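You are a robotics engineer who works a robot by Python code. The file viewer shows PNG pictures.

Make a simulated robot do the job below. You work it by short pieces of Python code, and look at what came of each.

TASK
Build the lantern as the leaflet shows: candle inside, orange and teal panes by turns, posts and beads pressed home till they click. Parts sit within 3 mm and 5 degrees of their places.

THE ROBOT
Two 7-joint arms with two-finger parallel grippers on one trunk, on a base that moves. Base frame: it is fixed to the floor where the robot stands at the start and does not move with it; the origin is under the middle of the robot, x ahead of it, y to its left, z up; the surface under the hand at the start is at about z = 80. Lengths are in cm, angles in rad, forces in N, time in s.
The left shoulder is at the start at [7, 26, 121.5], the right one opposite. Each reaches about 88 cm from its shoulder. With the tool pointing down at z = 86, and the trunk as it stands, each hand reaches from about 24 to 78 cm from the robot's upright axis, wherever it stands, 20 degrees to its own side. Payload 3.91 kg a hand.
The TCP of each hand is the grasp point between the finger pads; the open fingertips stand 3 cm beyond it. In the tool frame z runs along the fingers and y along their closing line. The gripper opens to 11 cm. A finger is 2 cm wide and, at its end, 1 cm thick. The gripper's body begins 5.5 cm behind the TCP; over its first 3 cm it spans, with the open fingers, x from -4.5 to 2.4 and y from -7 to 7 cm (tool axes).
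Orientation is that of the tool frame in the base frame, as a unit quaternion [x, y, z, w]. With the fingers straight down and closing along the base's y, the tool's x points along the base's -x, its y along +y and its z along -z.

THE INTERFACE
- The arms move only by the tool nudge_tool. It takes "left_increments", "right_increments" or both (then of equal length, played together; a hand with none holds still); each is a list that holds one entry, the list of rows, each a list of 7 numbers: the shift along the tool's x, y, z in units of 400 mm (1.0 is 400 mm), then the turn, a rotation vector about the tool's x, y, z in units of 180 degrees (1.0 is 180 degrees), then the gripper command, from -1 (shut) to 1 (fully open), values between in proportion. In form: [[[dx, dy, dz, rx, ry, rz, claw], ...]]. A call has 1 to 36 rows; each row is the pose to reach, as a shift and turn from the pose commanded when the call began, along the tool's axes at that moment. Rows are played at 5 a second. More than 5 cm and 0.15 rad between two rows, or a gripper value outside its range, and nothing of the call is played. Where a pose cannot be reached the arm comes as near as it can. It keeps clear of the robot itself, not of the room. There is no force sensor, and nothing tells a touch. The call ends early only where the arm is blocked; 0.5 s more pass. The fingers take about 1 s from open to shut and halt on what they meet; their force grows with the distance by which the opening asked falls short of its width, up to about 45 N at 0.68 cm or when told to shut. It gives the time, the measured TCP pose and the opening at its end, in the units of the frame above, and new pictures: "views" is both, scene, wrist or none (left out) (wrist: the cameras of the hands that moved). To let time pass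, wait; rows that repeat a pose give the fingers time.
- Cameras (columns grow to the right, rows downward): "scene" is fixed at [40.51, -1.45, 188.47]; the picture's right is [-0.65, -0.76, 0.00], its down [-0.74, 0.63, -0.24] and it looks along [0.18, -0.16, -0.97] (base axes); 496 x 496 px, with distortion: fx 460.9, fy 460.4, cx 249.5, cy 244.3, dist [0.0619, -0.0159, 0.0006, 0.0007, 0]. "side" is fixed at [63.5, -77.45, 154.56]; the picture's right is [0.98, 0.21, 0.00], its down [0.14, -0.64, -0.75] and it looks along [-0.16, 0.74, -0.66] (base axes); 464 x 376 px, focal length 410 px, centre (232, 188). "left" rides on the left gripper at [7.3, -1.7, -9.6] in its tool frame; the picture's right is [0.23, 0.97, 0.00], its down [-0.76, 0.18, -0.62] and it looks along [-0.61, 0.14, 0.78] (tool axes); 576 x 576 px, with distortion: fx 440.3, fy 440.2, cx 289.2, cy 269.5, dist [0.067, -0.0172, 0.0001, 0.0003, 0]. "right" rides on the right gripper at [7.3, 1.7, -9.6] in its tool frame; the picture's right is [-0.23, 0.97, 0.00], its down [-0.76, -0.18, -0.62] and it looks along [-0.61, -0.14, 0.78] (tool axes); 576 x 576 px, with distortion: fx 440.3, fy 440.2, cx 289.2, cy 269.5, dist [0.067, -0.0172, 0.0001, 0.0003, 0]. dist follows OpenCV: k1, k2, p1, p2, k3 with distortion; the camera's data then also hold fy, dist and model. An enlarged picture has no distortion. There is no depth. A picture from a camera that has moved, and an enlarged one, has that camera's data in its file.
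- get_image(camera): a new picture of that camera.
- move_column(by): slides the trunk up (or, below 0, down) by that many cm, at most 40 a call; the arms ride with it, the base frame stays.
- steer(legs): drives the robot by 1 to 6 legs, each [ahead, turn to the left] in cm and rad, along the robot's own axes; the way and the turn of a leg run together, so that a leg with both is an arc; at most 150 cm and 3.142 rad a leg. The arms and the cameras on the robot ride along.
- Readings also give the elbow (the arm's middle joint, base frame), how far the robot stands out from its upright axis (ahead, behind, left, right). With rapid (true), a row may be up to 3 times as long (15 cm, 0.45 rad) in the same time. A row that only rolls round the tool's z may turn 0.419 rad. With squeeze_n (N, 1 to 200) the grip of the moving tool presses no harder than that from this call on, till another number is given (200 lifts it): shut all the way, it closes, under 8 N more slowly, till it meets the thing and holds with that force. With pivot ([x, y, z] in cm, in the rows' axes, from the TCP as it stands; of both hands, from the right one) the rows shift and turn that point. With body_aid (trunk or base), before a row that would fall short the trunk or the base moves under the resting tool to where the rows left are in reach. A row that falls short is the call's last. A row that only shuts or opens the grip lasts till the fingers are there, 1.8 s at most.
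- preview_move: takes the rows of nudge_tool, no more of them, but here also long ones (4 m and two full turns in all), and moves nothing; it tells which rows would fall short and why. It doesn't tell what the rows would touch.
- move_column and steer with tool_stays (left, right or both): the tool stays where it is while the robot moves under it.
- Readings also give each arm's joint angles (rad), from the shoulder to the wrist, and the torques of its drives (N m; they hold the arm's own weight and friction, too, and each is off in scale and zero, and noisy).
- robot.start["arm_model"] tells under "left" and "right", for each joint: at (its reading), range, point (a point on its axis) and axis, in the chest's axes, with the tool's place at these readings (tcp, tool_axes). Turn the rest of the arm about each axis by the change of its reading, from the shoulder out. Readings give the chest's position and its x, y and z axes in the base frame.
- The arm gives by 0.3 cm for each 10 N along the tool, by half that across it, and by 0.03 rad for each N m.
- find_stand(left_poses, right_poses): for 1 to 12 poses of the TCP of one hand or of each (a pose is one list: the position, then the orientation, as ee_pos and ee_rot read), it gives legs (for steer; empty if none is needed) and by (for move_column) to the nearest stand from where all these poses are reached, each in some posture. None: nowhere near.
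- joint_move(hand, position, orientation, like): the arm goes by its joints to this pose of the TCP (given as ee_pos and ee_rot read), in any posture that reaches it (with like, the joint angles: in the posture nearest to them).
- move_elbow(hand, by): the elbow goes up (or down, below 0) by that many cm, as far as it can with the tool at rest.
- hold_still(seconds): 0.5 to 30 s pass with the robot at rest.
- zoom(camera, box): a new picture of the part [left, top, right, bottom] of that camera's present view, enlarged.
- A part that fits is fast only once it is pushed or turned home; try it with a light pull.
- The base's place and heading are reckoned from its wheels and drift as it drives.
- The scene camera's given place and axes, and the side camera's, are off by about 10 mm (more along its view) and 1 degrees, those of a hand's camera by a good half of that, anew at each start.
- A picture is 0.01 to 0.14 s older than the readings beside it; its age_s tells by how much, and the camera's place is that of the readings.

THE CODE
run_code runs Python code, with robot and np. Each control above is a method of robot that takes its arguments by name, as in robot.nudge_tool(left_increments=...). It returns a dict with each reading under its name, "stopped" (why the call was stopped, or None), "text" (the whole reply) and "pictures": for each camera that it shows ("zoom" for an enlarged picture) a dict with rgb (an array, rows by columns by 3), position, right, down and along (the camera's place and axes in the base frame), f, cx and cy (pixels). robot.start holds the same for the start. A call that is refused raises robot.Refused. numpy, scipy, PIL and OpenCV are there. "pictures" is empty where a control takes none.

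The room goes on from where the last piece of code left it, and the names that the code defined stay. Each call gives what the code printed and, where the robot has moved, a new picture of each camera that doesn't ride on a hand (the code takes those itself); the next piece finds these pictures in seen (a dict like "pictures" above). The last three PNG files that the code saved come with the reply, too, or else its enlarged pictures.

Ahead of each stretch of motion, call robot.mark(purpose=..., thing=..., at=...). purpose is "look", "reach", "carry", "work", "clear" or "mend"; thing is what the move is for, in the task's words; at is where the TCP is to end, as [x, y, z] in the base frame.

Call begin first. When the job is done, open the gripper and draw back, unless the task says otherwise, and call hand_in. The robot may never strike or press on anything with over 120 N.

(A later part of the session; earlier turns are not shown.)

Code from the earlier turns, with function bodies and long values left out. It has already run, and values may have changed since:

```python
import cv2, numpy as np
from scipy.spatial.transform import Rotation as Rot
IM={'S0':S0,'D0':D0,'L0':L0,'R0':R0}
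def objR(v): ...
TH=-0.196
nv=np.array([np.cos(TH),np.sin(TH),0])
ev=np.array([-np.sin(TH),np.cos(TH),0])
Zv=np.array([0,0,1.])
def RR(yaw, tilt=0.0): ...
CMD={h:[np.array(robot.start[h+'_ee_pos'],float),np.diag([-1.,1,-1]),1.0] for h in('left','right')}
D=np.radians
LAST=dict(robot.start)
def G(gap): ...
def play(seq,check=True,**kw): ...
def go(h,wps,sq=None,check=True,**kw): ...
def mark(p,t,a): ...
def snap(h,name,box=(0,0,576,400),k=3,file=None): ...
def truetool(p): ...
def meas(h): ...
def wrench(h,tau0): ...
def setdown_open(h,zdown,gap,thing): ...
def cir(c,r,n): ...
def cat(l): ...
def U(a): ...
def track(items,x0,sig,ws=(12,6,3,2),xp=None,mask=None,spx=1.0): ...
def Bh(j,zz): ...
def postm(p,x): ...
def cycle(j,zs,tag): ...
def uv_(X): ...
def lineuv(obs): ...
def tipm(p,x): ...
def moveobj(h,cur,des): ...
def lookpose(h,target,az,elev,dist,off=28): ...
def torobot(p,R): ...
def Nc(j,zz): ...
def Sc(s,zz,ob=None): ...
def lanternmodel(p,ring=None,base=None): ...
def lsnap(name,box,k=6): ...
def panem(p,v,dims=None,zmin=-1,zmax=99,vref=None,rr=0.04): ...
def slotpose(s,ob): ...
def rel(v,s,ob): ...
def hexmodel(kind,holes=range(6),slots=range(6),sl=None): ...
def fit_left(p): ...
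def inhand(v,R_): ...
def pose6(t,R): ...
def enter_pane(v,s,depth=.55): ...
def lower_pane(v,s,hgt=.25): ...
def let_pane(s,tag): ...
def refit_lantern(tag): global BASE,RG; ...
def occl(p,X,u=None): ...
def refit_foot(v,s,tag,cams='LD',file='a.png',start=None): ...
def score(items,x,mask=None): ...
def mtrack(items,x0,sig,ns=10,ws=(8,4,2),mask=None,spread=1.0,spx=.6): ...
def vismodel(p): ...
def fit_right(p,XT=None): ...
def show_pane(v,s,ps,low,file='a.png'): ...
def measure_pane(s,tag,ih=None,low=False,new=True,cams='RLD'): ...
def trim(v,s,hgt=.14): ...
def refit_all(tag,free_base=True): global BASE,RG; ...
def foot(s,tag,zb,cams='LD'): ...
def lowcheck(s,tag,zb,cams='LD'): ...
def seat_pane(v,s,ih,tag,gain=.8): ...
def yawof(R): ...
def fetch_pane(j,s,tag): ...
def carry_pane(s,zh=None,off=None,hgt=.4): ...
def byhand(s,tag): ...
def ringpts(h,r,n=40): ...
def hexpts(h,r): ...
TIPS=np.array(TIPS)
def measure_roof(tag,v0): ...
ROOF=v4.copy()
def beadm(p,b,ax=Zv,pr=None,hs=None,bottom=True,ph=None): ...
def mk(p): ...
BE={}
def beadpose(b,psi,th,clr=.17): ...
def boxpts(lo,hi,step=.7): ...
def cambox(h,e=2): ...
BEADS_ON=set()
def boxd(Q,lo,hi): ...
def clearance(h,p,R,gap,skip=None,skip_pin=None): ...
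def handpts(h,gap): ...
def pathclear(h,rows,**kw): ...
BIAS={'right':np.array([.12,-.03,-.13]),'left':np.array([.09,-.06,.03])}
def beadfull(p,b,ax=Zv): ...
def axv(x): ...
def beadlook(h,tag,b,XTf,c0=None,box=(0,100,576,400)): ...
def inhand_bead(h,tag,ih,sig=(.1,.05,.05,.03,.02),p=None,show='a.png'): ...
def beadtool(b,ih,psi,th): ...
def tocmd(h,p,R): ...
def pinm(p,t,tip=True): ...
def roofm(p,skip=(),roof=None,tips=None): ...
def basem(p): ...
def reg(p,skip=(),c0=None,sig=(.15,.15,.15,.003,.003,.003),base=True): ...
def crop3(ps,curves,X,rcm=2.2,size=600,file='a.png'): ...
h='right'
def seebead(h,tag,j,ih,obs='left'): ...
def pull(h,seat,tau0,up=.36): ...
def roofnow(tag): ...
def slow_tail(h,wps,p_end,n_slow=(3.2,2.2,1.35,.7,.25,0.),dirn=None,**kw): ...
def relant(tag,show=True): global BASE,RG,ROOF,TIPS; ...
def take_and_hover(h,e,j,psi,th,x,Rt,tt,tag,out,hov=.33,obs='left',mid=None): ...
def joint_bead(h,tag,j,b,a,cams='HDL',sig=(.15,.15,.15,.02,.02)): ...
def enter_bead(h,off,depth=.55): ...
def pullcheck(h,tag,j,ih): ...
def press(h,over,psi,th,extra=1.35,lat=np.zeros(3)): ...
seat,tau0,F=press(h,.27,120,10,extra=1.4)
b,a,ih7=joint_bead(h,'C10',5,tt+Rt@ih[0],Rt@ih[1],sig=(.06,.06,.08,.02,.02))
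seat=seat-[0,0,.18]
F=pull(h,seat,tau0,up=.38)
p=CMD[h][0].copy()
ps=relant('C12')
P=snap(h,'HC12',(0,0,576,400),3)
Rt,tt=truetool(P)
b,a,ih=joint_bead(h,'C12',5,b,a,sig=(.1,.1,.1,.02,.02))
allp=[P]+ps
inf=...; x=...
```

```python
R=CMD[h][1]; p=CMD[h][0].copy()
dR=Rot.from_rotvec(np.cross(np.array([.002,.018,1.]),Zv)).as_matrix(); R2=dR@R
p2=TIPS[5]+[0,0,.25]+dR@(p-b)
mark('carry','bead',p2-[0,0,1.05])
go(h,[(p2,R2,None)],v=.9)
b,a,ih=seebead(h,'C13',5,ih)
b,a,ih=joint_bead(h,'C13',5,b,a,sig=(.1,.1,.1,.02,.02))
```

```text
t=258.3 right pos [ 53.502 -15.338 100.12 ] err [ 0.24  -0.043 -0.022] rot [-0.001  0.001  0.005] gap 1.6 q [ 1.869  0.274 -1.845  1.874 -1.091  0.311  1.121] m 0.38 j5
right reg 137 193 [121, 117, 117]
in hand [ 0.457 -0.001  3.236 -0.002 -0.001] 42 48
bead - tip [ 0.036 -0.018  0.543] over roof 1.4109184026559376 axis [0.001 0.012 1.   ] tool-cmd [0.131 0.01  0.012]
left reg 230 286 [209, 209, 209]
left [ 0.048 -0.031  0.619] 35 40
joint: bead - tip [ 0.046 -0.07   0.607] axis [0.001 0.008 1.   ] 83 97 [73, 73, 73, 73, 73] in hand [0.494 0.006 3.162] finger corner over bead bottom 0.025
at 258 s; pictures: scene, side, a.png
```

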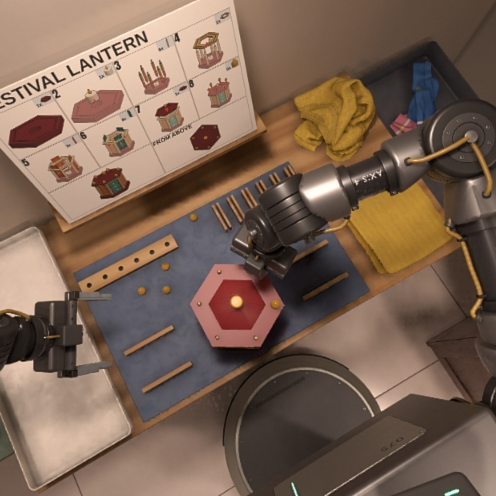

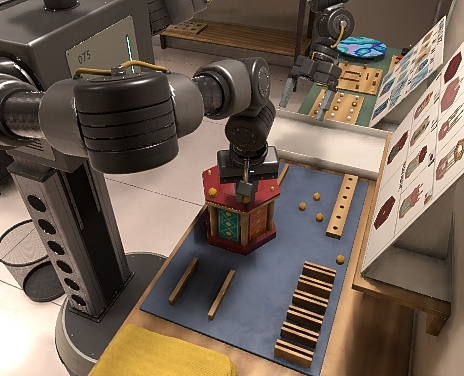

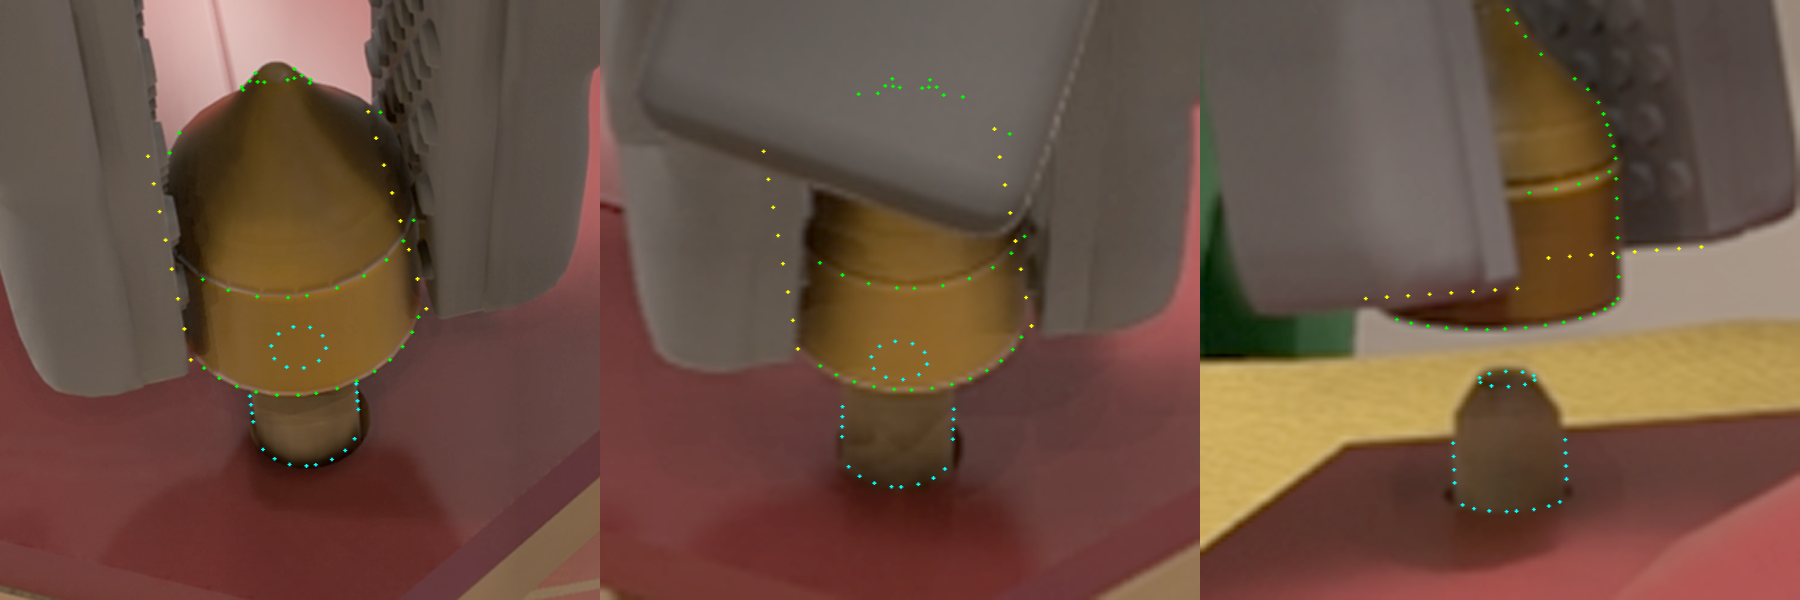

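```python
F=enter_bead(h,np.array([.035,-.045,.58])); assert F[2]<6
seat,tau0,F=press(h,.26,120,10,extra=.85)
_=seebead(h,'C14',5,ih)
Rt,tt=truetool(IM['HC14']); b,a,ih7=joint_bead(h,'C14',5,tt+Rt@ih[0],Rt@ih[1],sig=(.06,.06,.08,.02,.02))
R=CMD[h][1]; mark('work','bead',seat+[0,0,.1])
play({h:[((CMD[h][0]+seat)/2,R,-1),(seat-[0,0,.1],R,-1),(seat+[0,0,.08],R,-1)]}); print(wrench(h,tau0))
_=seebead(h,'C15',5,ih7)
Rt,tt=truetool(IM['HC15']); b,a,_=joint_bead(h,'C15',5,tt+Rt@ih7[0],Rt@ih7[1],sig=(.06,.06,.08,.02,.02))
```

```text
t=259.5 right pos [ 53.452 -15.208  98.9  ] err [ 0.224  0.042 -0.112] rot [-0.003 -0.001  0.006] gap 1.6 q [ 1.847  0.271 -1.854  1.874 -1.084  0.286  1.117] m 0.38 j5
enter [ 1.344  1.29  -1.744] 1.2199999999999989 of 1.13
t=260.6 right pos [ 53.432 -15.178  98.75 ] err [0.222 0.018 0.848] rot [ 0.002 -0.004  0.003] gap 1.6 q [ 1.841  0.271 -1.855  1.871 -1.082  0.278  1.112] m 0.38 j5
force [ 2.728 -3.118 20.044] went down 0.15000000000000568
right reg 118 168 [103, 103, 103]
in hand [ 0.494  0.006  3.161 -0.003 -0.001] 42 45
bead - tip [ 0.018 -0.045 -0.776] over roof 0.09168357988821185 axis [-0.005  0.009  1.   ] tool-cmd [ 0.135 -0.069  0.868]
left reg 202 270 [174, 174, 174]
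left [ 0.018 -0.041 -0.809] 34 43
joint: bead - tip [ 0.014 -0.028 -0.806] axis [-0.007  0.014  1.   ] 80 95 [66, 66, 66, 66, 66] in hand [0.484 0.005 3.194] finger corner over bead bottom 0.045
t=261.4 right pos [ 53.452 -15.168  98.75 ] err [ 0.224  0.082 -0.082] rot [-0.001 -0.002  0.006] gap 1.6 q [ 1.843  0.271 -1.852  1.873 -1.086  0.283  1.114] m 0.38 j5
[0.495 0.879 0.729]
right reg 119 163 [107, 107, 107]
in hand [ 0.481  0.005  3.193 -0.002 -0.001] 40 47
bead - tip [ 0.014 -0.022 -0.811] over roof 0.056831319311001494 axis [-0.003  0.017  1.   ] tool-cmd [ 0.129 -0.009 -0.069]
left reg 215 270 [189, 189, 189]
left [ 0.025 -0.027 -0.806] 36 42
joint: bead - tip [ 0.012 -0.025 -0.811] axis [-0.005  0.017  1.   ] 78 95 [66, 66, 66, 66, 66] in hand [0.484 0.007 3.192] finger corner over bead bottom 0.047
at 261 s; pictures: scene, side, a.png
```

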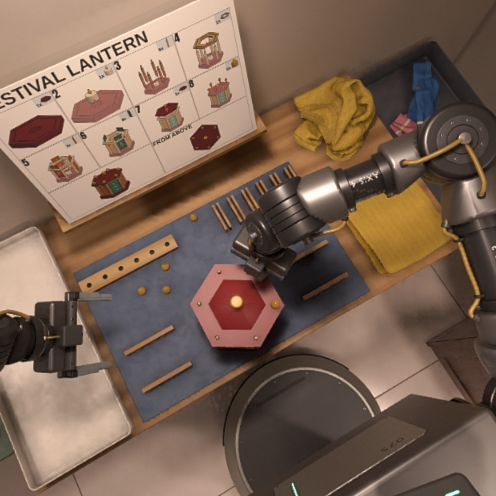

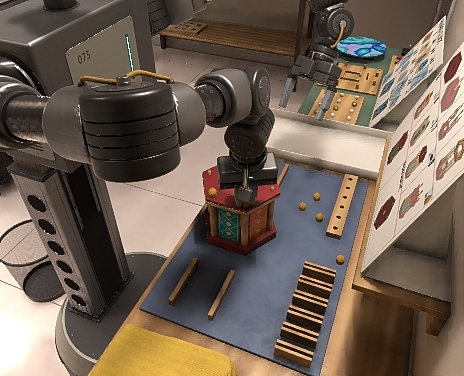

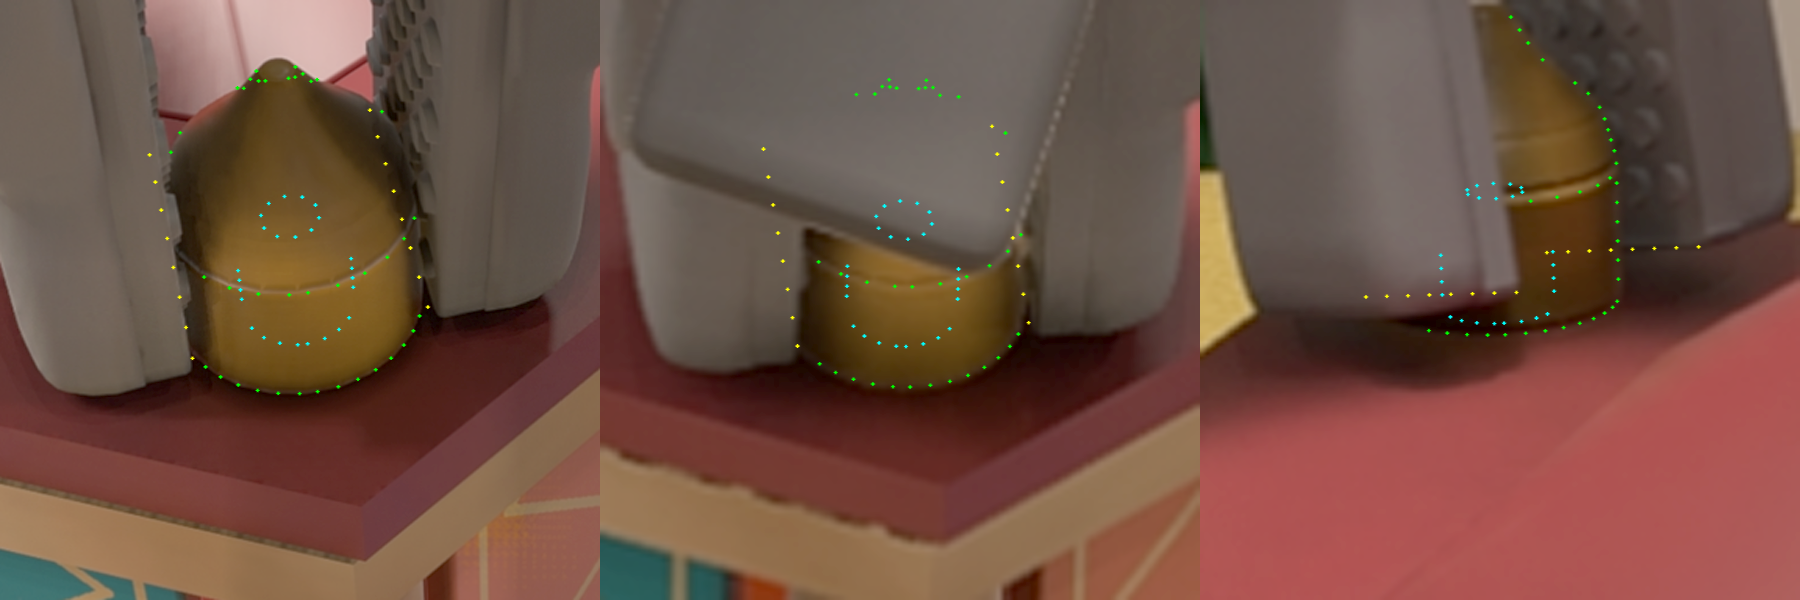

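```python
p=CMD[h][0].copy(); R=CMD[h][1]
play({h:[(p+[0,0,.08],R,-1),(p+[0,0,.16],R,-1)]}); print(wrench(h,tau0))
b=pullcheck(h,'C16',5,ih7)
```

```text
t=261.9 right pos [ 53.452 -15.168  98.75 ] err [ 0.224  0.082 -0.242] rot [0.    0.    0.003] gap 1.6 q [ 1.843  0.271 -1.852  1.873 -1.087  0.283  1.114] m 0.38 j5
[ 0.41   1.014 -3.91 ]
right reg 119 164 [107, 107, 107]
in hand [ 0.482  0.005  3.192 -0.003 -0.   ] 41 47
bead - tip (lantern frame) [ 0.013 -0.022 -0.809]
roof [ 0.006  0.012 -0.012 -0.001  0.002 -0.002] 153 161
roof at this pin rose -0.018570435864745605
at 262 s; pictures: scene, side, a.png
```

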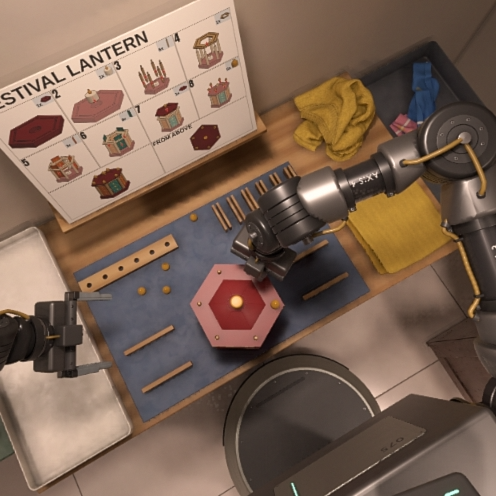

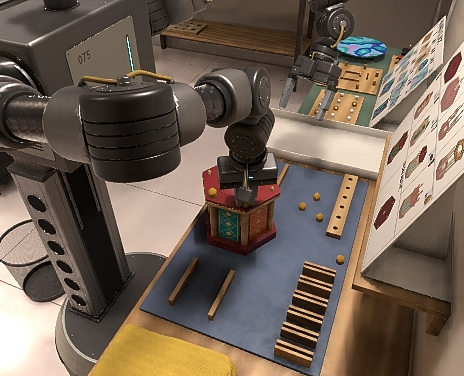

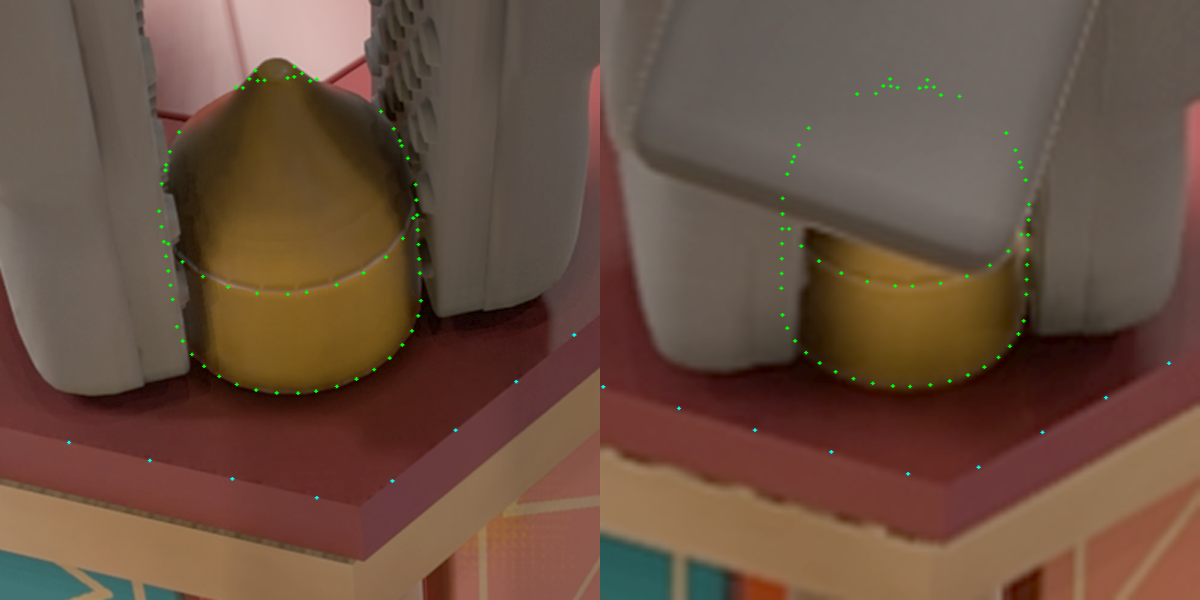

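```python
p=CMD[h][0].copy(); R=CMD[h][1]; z0=meas(h)[0][2]; mark('work','bead',p+[0,0,.35])
play({h:[(p,R,-1),(p,R,-1),(p+[0,0,.15],R,-1),(p+[0,0,.35],R,-1)]},squeeze_n=3); print(wrench(h,tau0),'hand rose',meas(h)[0][2]-z0)
_=seebead(h,'C17',5,(ih7[0]-ih7[1]*.45,ih7[1]))
b,a,_=joint_bead(h,'C17',5,TIPS[5]-[0,0,.7],Zv,sig=(.06,.06,.2,.02,.02))
```

```text
t=263.3 right pos [ 53.392 -15.278  99.12 ] err [ 0.164 -0.029 -0.222] rot [-0.001  0.006  0.004] gap 1.71 q [ 1.848  0.269 -1.848  1.871 -1.093  0.293  1.117] m 0.37 j5
[ 0.304  0.221 -5.394] hand rose 0.37000000000000455
right reg 120 169 [100, 100, 100]
in hand [ 0.428 -0.009  3.607 -0.021 -0.001] 38 40
bead - tip [-0.012  0.094 -0.96 ] over roof -0.09234729337846659 axis [-0.002  0.034  0.999] tool-cmd [ 0.156 -0.039 -0.337]
left reg 181 273 [146, 146, 146]
left [-0.009  0.094 -0.964] 7 26
joint: bead - tip [ 0.018 -0.03  -0.783] axis [-0.004  0.014  1.   ] 68 97 [58, 58, 58, 58, 58] in hand [0.512 0.002 3.406] finger corner over bead bottom 0.268
at 263 s; pictures: scene, side, a.png
```

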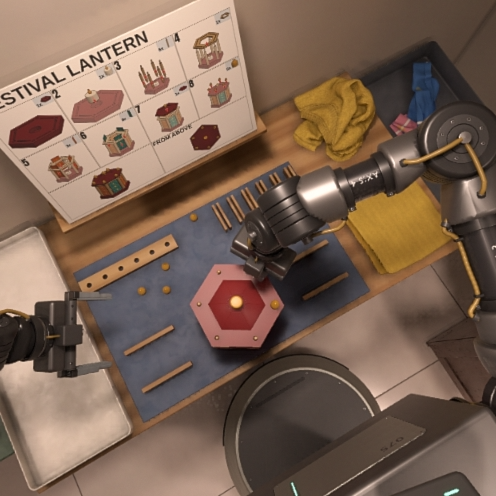

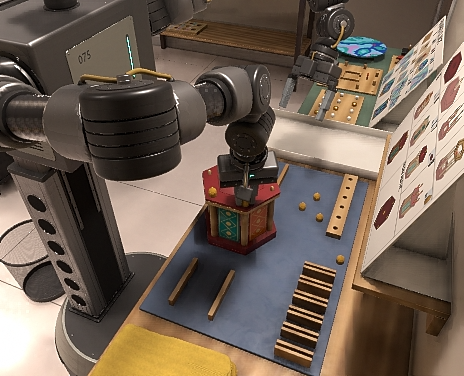

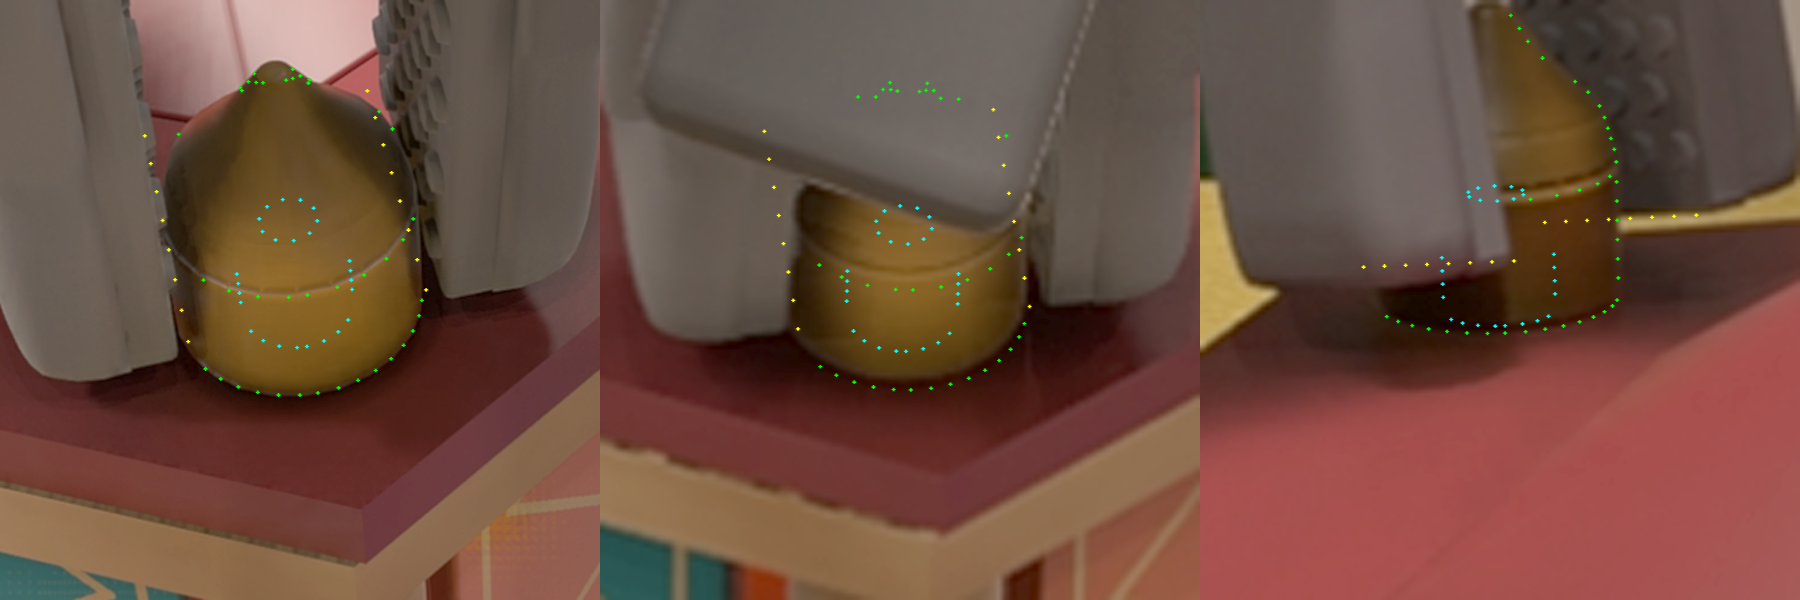

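```python
setdown_open(h,CMD[h][0][2]-.27,3.3,'bead'); BEADS_ON.add(5); ZB=TIPS[0][2]-.785
res=[]
for psi in(20,30,40,50):
  for th in(18,22,26):
    pg_,Rg_=beadpose(BE[0],psi,th,clr=.22)
    for back,lat in((.15,0),(.25,0),(.35,0),(.25,-.1),(.35,-.15),(.25,-.2)):
        d=-Zv+nv*back-ev*lat
        c=pathclear('right',[(pg_-d*t,Rg_,G(4.0)) for t in np.arange(0,19,1.5)],skip=0); res.append((min(c[k][0] for k in('roof','shelf','leaflet','body','pins')),c['racks'][0],psi,th,back,lat,c['roof'][0],c['shelf'][0]))
res.sort(reverse=True)
for r in res[:25]: print(r)
```

```text
t=264.0 right pos [ 53.262 -15.259  99.05 ] err [ 0.034 -0.009 -0.022] rot [-0.001  0.006  0.004] gap 3.35 q [ 1.845  0.271 -1.848  1.874 -1.091  0.288  1.117] m 0.38 j5
(2.78, 1.56, 40, 26, 0.35, 0, 3.53, 2.78)
(2.78, 1.56, 40, 26, 0.35, -0.15, 3.97, 2.78)
(2.53, 1.41, 30, 26, 0.25, -0.2, 2.53, 2.79)
(2.4, 1.51, 30, 22, 0.35, -0.15, 2.4, 3.06)
(2.35, 1.51, 30, 22, 0.25, 0, 2.46, 2.35)
(2.35, 1.51, 30, 22, 0.25, -0.1, 2.68, 2.35)
(2.35, 1.51, 30, 22, 0.25, -0.2, 2.9, 2.35)
(2.28, 1.61, 30, 18, 0.35, 0, 2.68, 2.28)
(2.28, 1.61, 30, 18, 0.35, -0.15, 2.98, 2.28)
(2.25, 1.41, 30, 26, 0.25, -0.1, 2.25, 2.79)
(2.16, 1.72, 40, 22, 0.35, 0, 4.06, 2.16)
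(2.16, 1.72, 40, 22, 0.35, -0.15, 4.46, 2.16)
(2.08, 1.41, 30, 26, 0.15, 0, 2.46, 2.08)
(2.07, 1.51, 30, 22, 0.35, 0, 2.07, 3.06)
(2.06, 1.56, 40, 26, 0.25, 0, 4.04, 2.06)
(2.06, 1.56, 40, 26, 0.25, -0.1, 4.34, 2.06)
(2.06, 1.56, 40, 26, 0.25, -0.2, 4.63, 2.06)
(1.97, 1.41, 30, 26, 0.25, 0, 1.97, 2.79)
(1.91, 1.61, 30, 18, 0.25, 0, 3.03, 1.91)
(1.91, 1.61, 30, 18, 0.25, -0.1, 3.24, 1.91)
(1.91, 1.61, 30, 18, 0.25, -0.2, 3.39, 1.91)
(1.9, 1.41, 30, 26, 0.35, -0.15, 1.9, 3.52)
(1.84, 2.02, 50, 26, 0.35, 0, 5.36, 1.84)
(1.84, 2.02, 50, 26, 0.35, -0.15, 6.0, 1.84)
(1.76, 1.58, 20, 18, 0.25, -0.2, 1.76, 2.12)
at 264 s; pictures: scene, side
```

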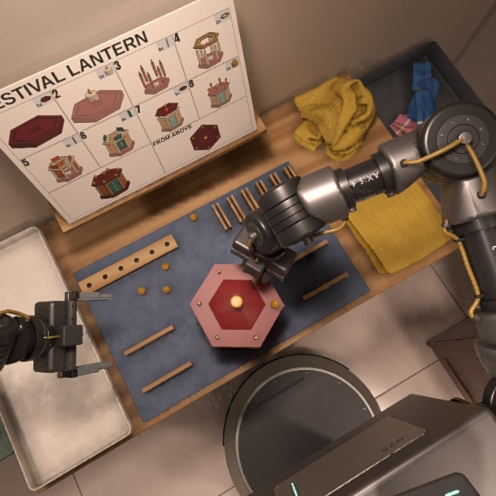

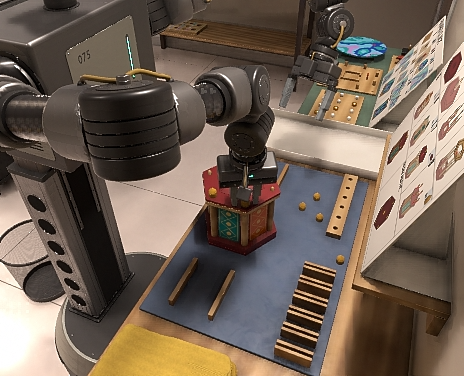

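```python
BIAS['right']=np.array([.15,-.03,-.2])
pg,Rg=tocmd(h,*beadpose(BE[0],30,20,clr=.22)); p=CMD[h][0].copy(); dn=-Zv+.32*nv+.18*ev; dn/=np.linalg.norm(dn)
top=pg-dn*21
rows=slow_tail(h,[(p+[0,0,4.2],None,None),(np.r_[(p[:2]+top[:2])/2,105.2]-1.5*ev,RR(TH+D(72),D(16)),G(4.0)),(top,Rg,None)],pg,dirn=dn,blend=3,acc=1.5,v=3.2,w=.14)
c=pathclear(h,rows[2:],skip=0); print(len(rows),c); assert min(v[0] for v in c.values())>1.4
mark('reach','bead',pg)
play({h:rows},squeeze_n=200)
ps=relant('D1')
crop3(ps,lambda p:[beadfull(p,np.r_[TIPS[5][:2],ZB])[0]],np.r_[TIPS[5][:2],ZB+.8],file='b.png')
p,x,Rt,tt=beadlook(h,'RD1',BE[0],lambda p:cat([beadfull(p,BE[3]),beadfull(p,BE[0])]),box=(0,0,576,400))
```

```text
26 {'roof': (2.7, 17), 'body': (3.76, 18), 'pyr': (4.94, 0), 'knob': (5.36, 0), 'pins': (2.58, 0), 'beads': (9.0, 0), 'shelf': (2.73, 19), 'leaflet': (4.13, 18), 'racks': (1.56, 22)}
t=269.6 right pos [ 74.779 -14.386  84.32 ] err [ 0.132  0.081 -0.171] rot [0.    0.002 0.002] gap 4.03 q [ 1.491 -0.042 -1.962  0.948 -0.899 -0.021  2.101] m 0.36 j2
lantern moved [0.027 0.006 0.002] roof on pins [ 0.002  0.003 -0.001] 631 782
cam 41 58 [34, 34, 34, 34, 34] [-0.107 -0.052 -0.016  0.    -0.001 -0.   ]
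tool [ 74.828 -14.336  84.222] -cmd [ 0.181  0.131 -0.269]
bead [ 75.366 -14.306  80.899   0.004   0.005] 40 58 moved [-0.005 -0.004 -0.001] in tool [ 0.659 -0.15   3.298]
at 270 s; pictures: scene, side, b.png, a.png
```

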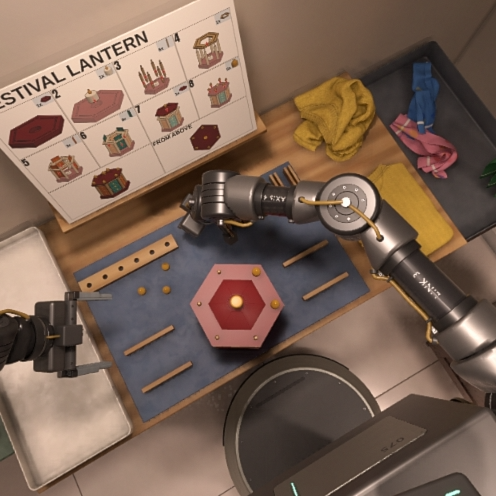

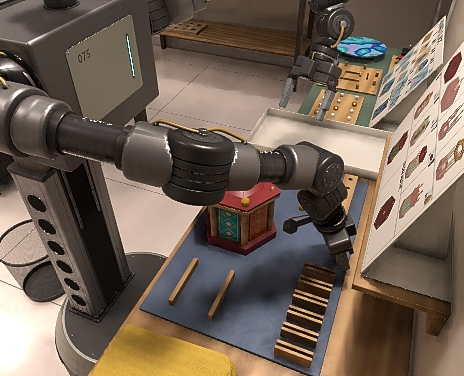

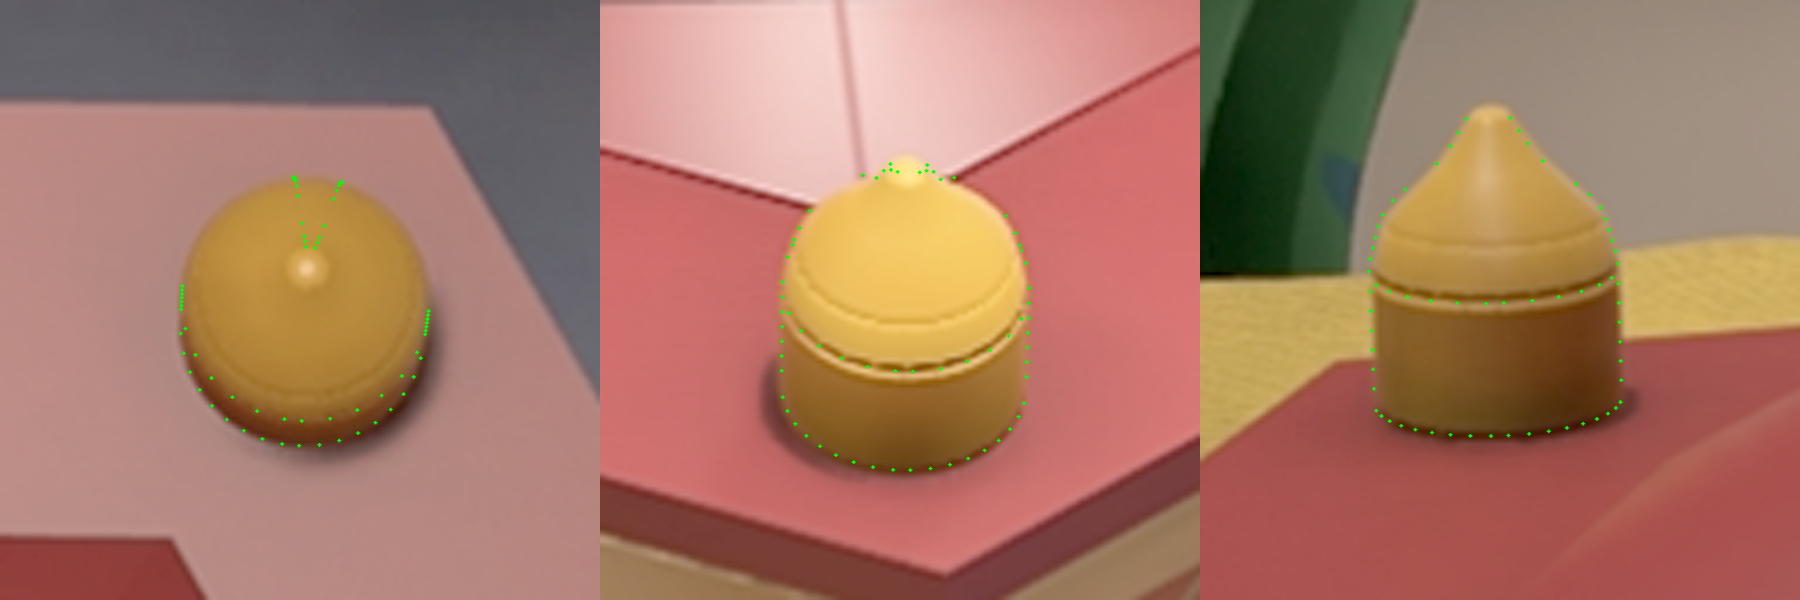

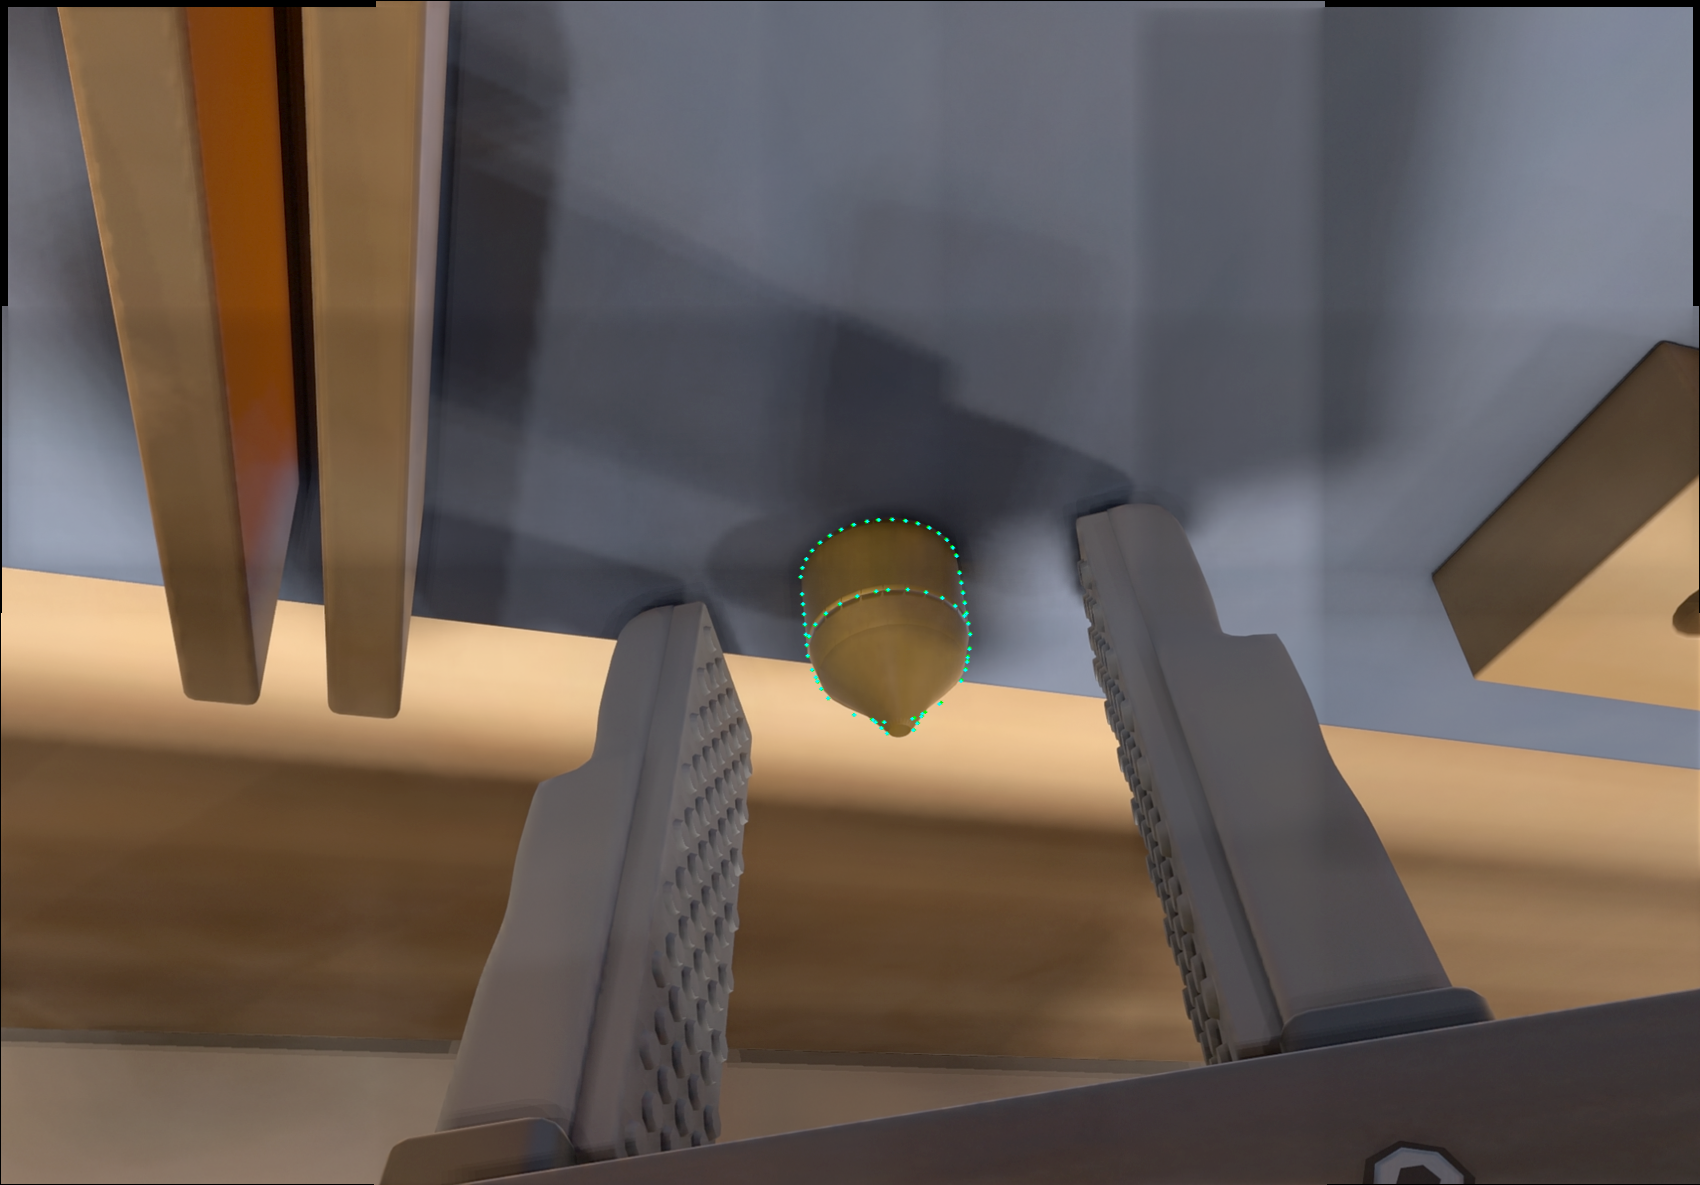

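```python
BIAS['right']=np.array([.14,0,-.1])
p=CMD[h][0].copy()
b,a,ih=take_and_hover(h,0,0,32,20,x,Rt,tt,'D2',None,mid=[(p-dn*20.8,None,None)])
b,a,ih=joint_bead(h,'D2',0,b,a,sig=(.1,.1,.12,.02,.02))
```

```text
t=270.4 right pos [ 74.809 -14.386  84.29 ] err [ 0.162  0.081 -0.201] rot [0.    0.002 0.002] gap 1.64 q [ 1.489 -0.044 -1.962  0.944 -0.899 -0.021  2.101] m 0.36 j2
in hand [ 0.563 -0.002  3.286 -0.001  0.001] 23 35
17 {'roof': (1.4, 16), 'body': (2.79, 16), 'pyr': (1.68, 16), 'knob': (3.74, 16), 'pins': (3.84, 3), 'beads': (9.0, 0), 'shelf': (2.73, 2), 'leaflet': (4.14, 3), 'racks': (3.27, 0)}
t=274.2 right pos [ 57.727  -9.469 100.03 ] err [ 0.107  0.002 -0.033] rot [0.003 0.003 0.006] gap 1.64 q [ 1.836  0.098 -1.77   1.902 -1.203 -0.141  2.815] m 0.19 j7
right reg 59 91 [54, 54, 54]
in hand [ 0.546 -0.008  3.282 -0.009 -0.003] 27 51
bead - tip [-0.1   -0.039  0.415] over roof 1.2829327498457133 axis [ 0.008 -0.006  1.   ] tool-cmd [ 0.023 -0.06  -0.026]
left reg 225 289 [195, 195, 195]
left [-0.093 -0.038  0.396] 29 35
joint: bead - tip [-0.1   -0.042  0.396] axis [ 0.02  -0.003  1.   ] 61 78 [55, 55, 55, 55, 55] in hand [ 0.554 -0.011  3.3  ] finger corner over bead bottom 0.106
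at 274 s; pictures: scene, side, b.png, a.png
```

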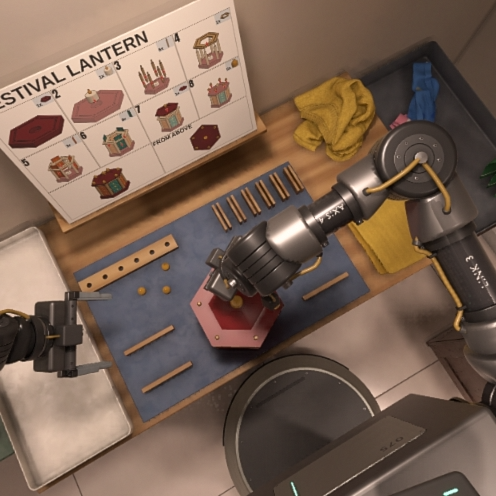

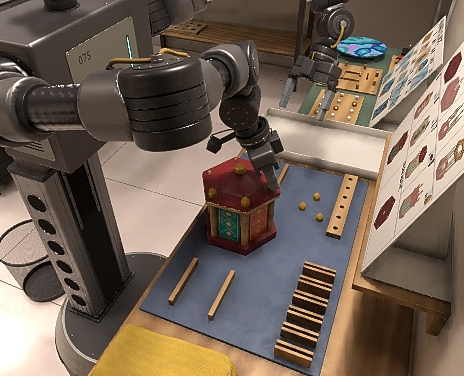

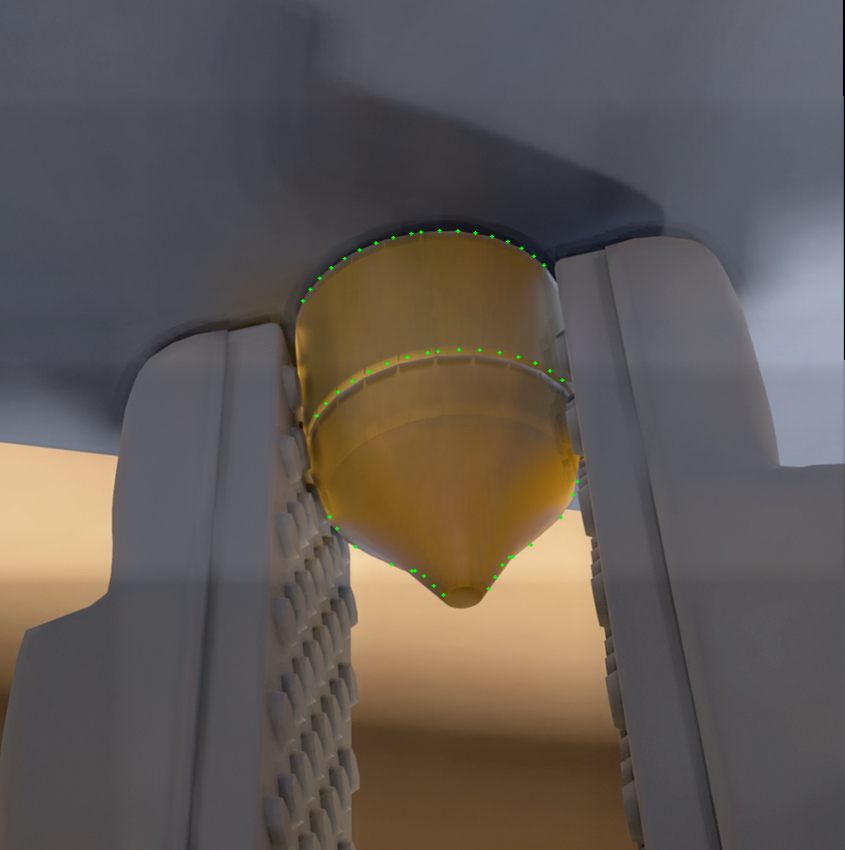

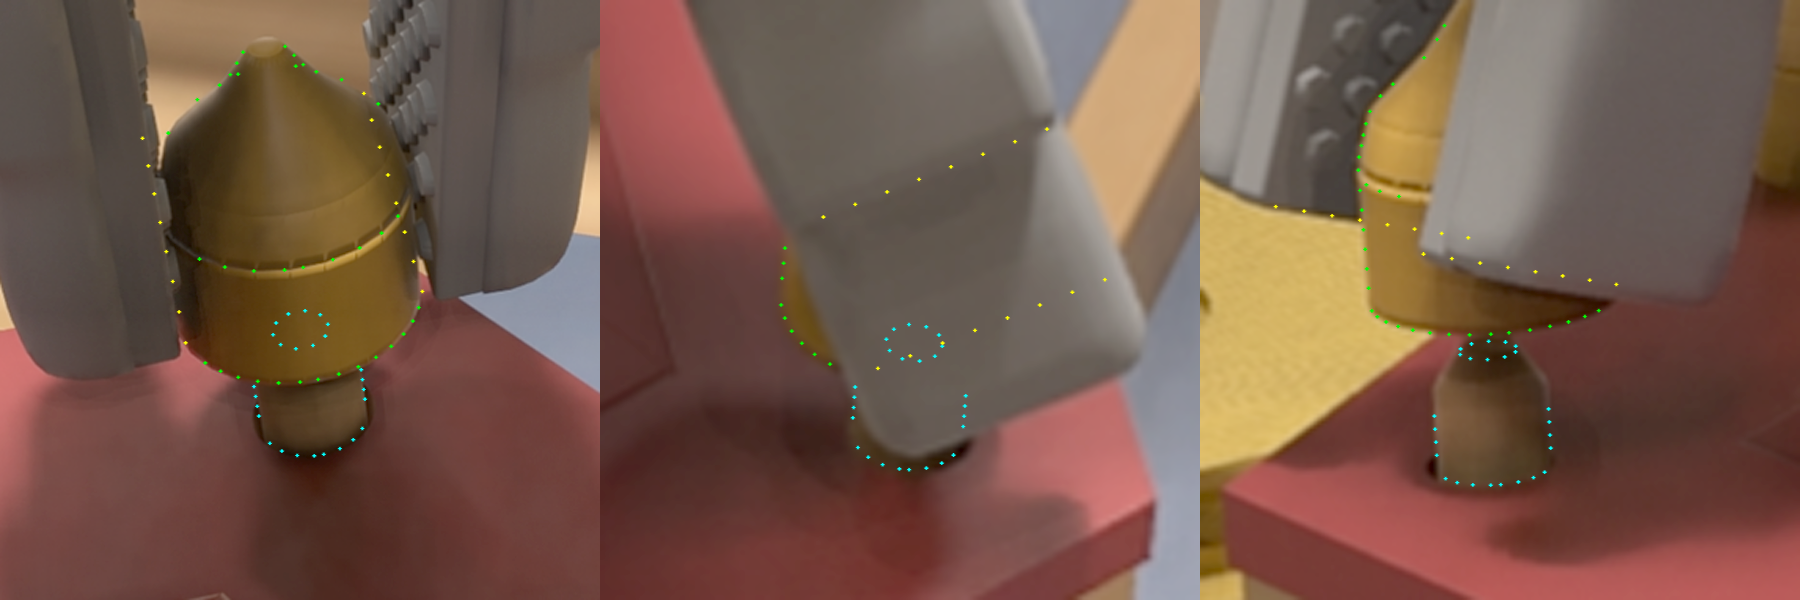

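```python
def fit_home(h,tag,j,ih,off,psi,th,obs='left',extra=.85):
    F=enter_bead(h,np.array(off)); assert F[2]<6
    seat,tau0,F=press(h,.25,psi,th,extra=extra)
    _=seebead(h,tag+'p',j,ih,obs); Rt,tt=truetool(IM['H'+tag+'p']); b,a,ih=joint_bead(h,tag+'p',j,tt+Rt@ih[0],Rt@ih[1],sig=(.05,.05,.06,.02,.02))
    return seat,tau0,ih,b
def lightpull(h,tag,j,seat,tau0,ih,obs='left',sq=3):
    R=CMD[h][1]; mark('work','bead',seat+[0,0,.45]); z0=meas(h)[0][2]
    play({h:[((CMD[h][0]+seat)/2,R,-1),(seat,R,-1)]})
    play({h:[(seat+[0,0,.05],R,-1),(seat+[0,0,.12],R,-1),(seat+[0,0,.3],R,-1),(seat+[0,0,.48],R,-1)]},squeeze_n=sq); print('pull',wrench(h,tau0),'hand rose',meas(h)[0][2]-z0)
    _=seebead(h,tag+'q',j,ih,obs)
    P=IM['H'+tag+'q']; reg(P,skip=(j,),base=False,c0=P['corr'],sig=(.15,.15,.15,.012,.012,.012))
    b,a,ih2=joint_bead(h,tag+'q',j,TIPS[j]-[0,0,.65],Zv,cams='HL',sig=(.05,.05,.25,.02,.02)); vr=roofnow(tag+'q')
    rose=(objR(vr)@objR(ROOF).T@(Bh(j,ROOF[2])-ROOF[:3])+vr[:3]-Bh(j,ROOF[2]))[2]; print('slid in the pads',ih2[0]-ih[0],'roof at this pin rose',rose)
    return b,rose
seat,tau0,ih,b=fit_home(h,'D3',0,ih,[-.085,-.035,.4],32,8)
assert b[2]-TIPS[0][2]<-.75
b,rose=lightpull(h,'D3',0,seat,tau0,ih)
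```

```text
t=275.3 right pos [57.707 -9.47  99.12 ] err [ 0.002 -0.033  0.007] rot [0.003 0.003 0.006] gap 1.64 q [ 1.815  0.096 -1.78   1.895 -1.196 -0.162  2.808] m 0.19 j7
enter [ 0.427 -0.665  0.366] 0.9099999999999966 of 0.9500000000000001
t=276.6 right pos [57.737 -9.569 98.8  ] err [-0.01  -0.149  0.787] rot [ 0.003 -0.007  0.005] gap 1.64 q [ 1.819  0.089 -1.805  1.894 -1.173 -0.175  2.808] m 0.19 j7
force [ 1.316 -2.812 19.028] went down 0.3200000000000074
right reg 59 90 [52, 51, 38]
in hand [ 0.545  0.003  3.299 -0.003 -0.002] 33 51
bead - tip [-0.002  0.002 -0.814] over roof 0.053613539081723616 axis [ 0.016 -0.004  1.   ] tool-cmd [-0.035 -0.084  0.805]
left reg 186 271 [162, 162, 162]
left [ 0.013 -0.002 -0.814] 31 35
joint: bead - tip [ 0.005 -0.019 -0.821] axis [0.019 0.001 1.   ] 61 78 [53, 53, 52, 52, 52] in hand [ 0.548 -0.019  3.305] finger corner over bead bottom 0.108
t=277.3 right pos [57.767 -9.559 98.81 ] err [ 0.062 -0.123 -0.053] rot [ 0.003 -0.001  0.008] gap 1.63 q [ 1.82   0.089 -1.799  1.892 -1.176 -0.164  2.808] m 0.19 j7
t=278.5 right pos [57.776 -9.329 99.01 ] err [ 0.071  0.107 -0.333] rot [-0.001  0.007 -0.001] gap 1.8 q [ 1.826  0.086 -1.796  1.887 -1.187 -0.15   2.815] m 0.19 j7
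pull [ 0.427  0.949 -5.478] hand rose 0.21000000000000796
right reg 49 67 [46, 46, 30]
in hand [0.745 0.005 3.332 0.017 0.001] 26 44
bead - tip [-0.163 -0.044 -0.655] over roof 0.2124688645106545 axis [0.019 0.006 1.   ] tool-cmd [ 0.06  -0.017 -0.256]
left reg 212 278 [187, 187, 187]
left [-0.162 -0.046 -0.648] 7 15
right reg 53 82 [50, 50, 49]
joint: bead - tip [ 0.014  0.019 -0.807] axis [ 0.007 -0.003  1.   ] 47 62 [41, 41, 41, 41, 41] in hand [0.631 0.005 3.516] finger corner over bead bottom 0.346
roof [ 0.004  0.018 -0.022  0.001  0.001 -0.001] 139 154
slid in the pads [0.083 0.024 0.211] roof at this pin rose -0.011643765582491028
at 278 s; pictures: scene, side, a.png
```

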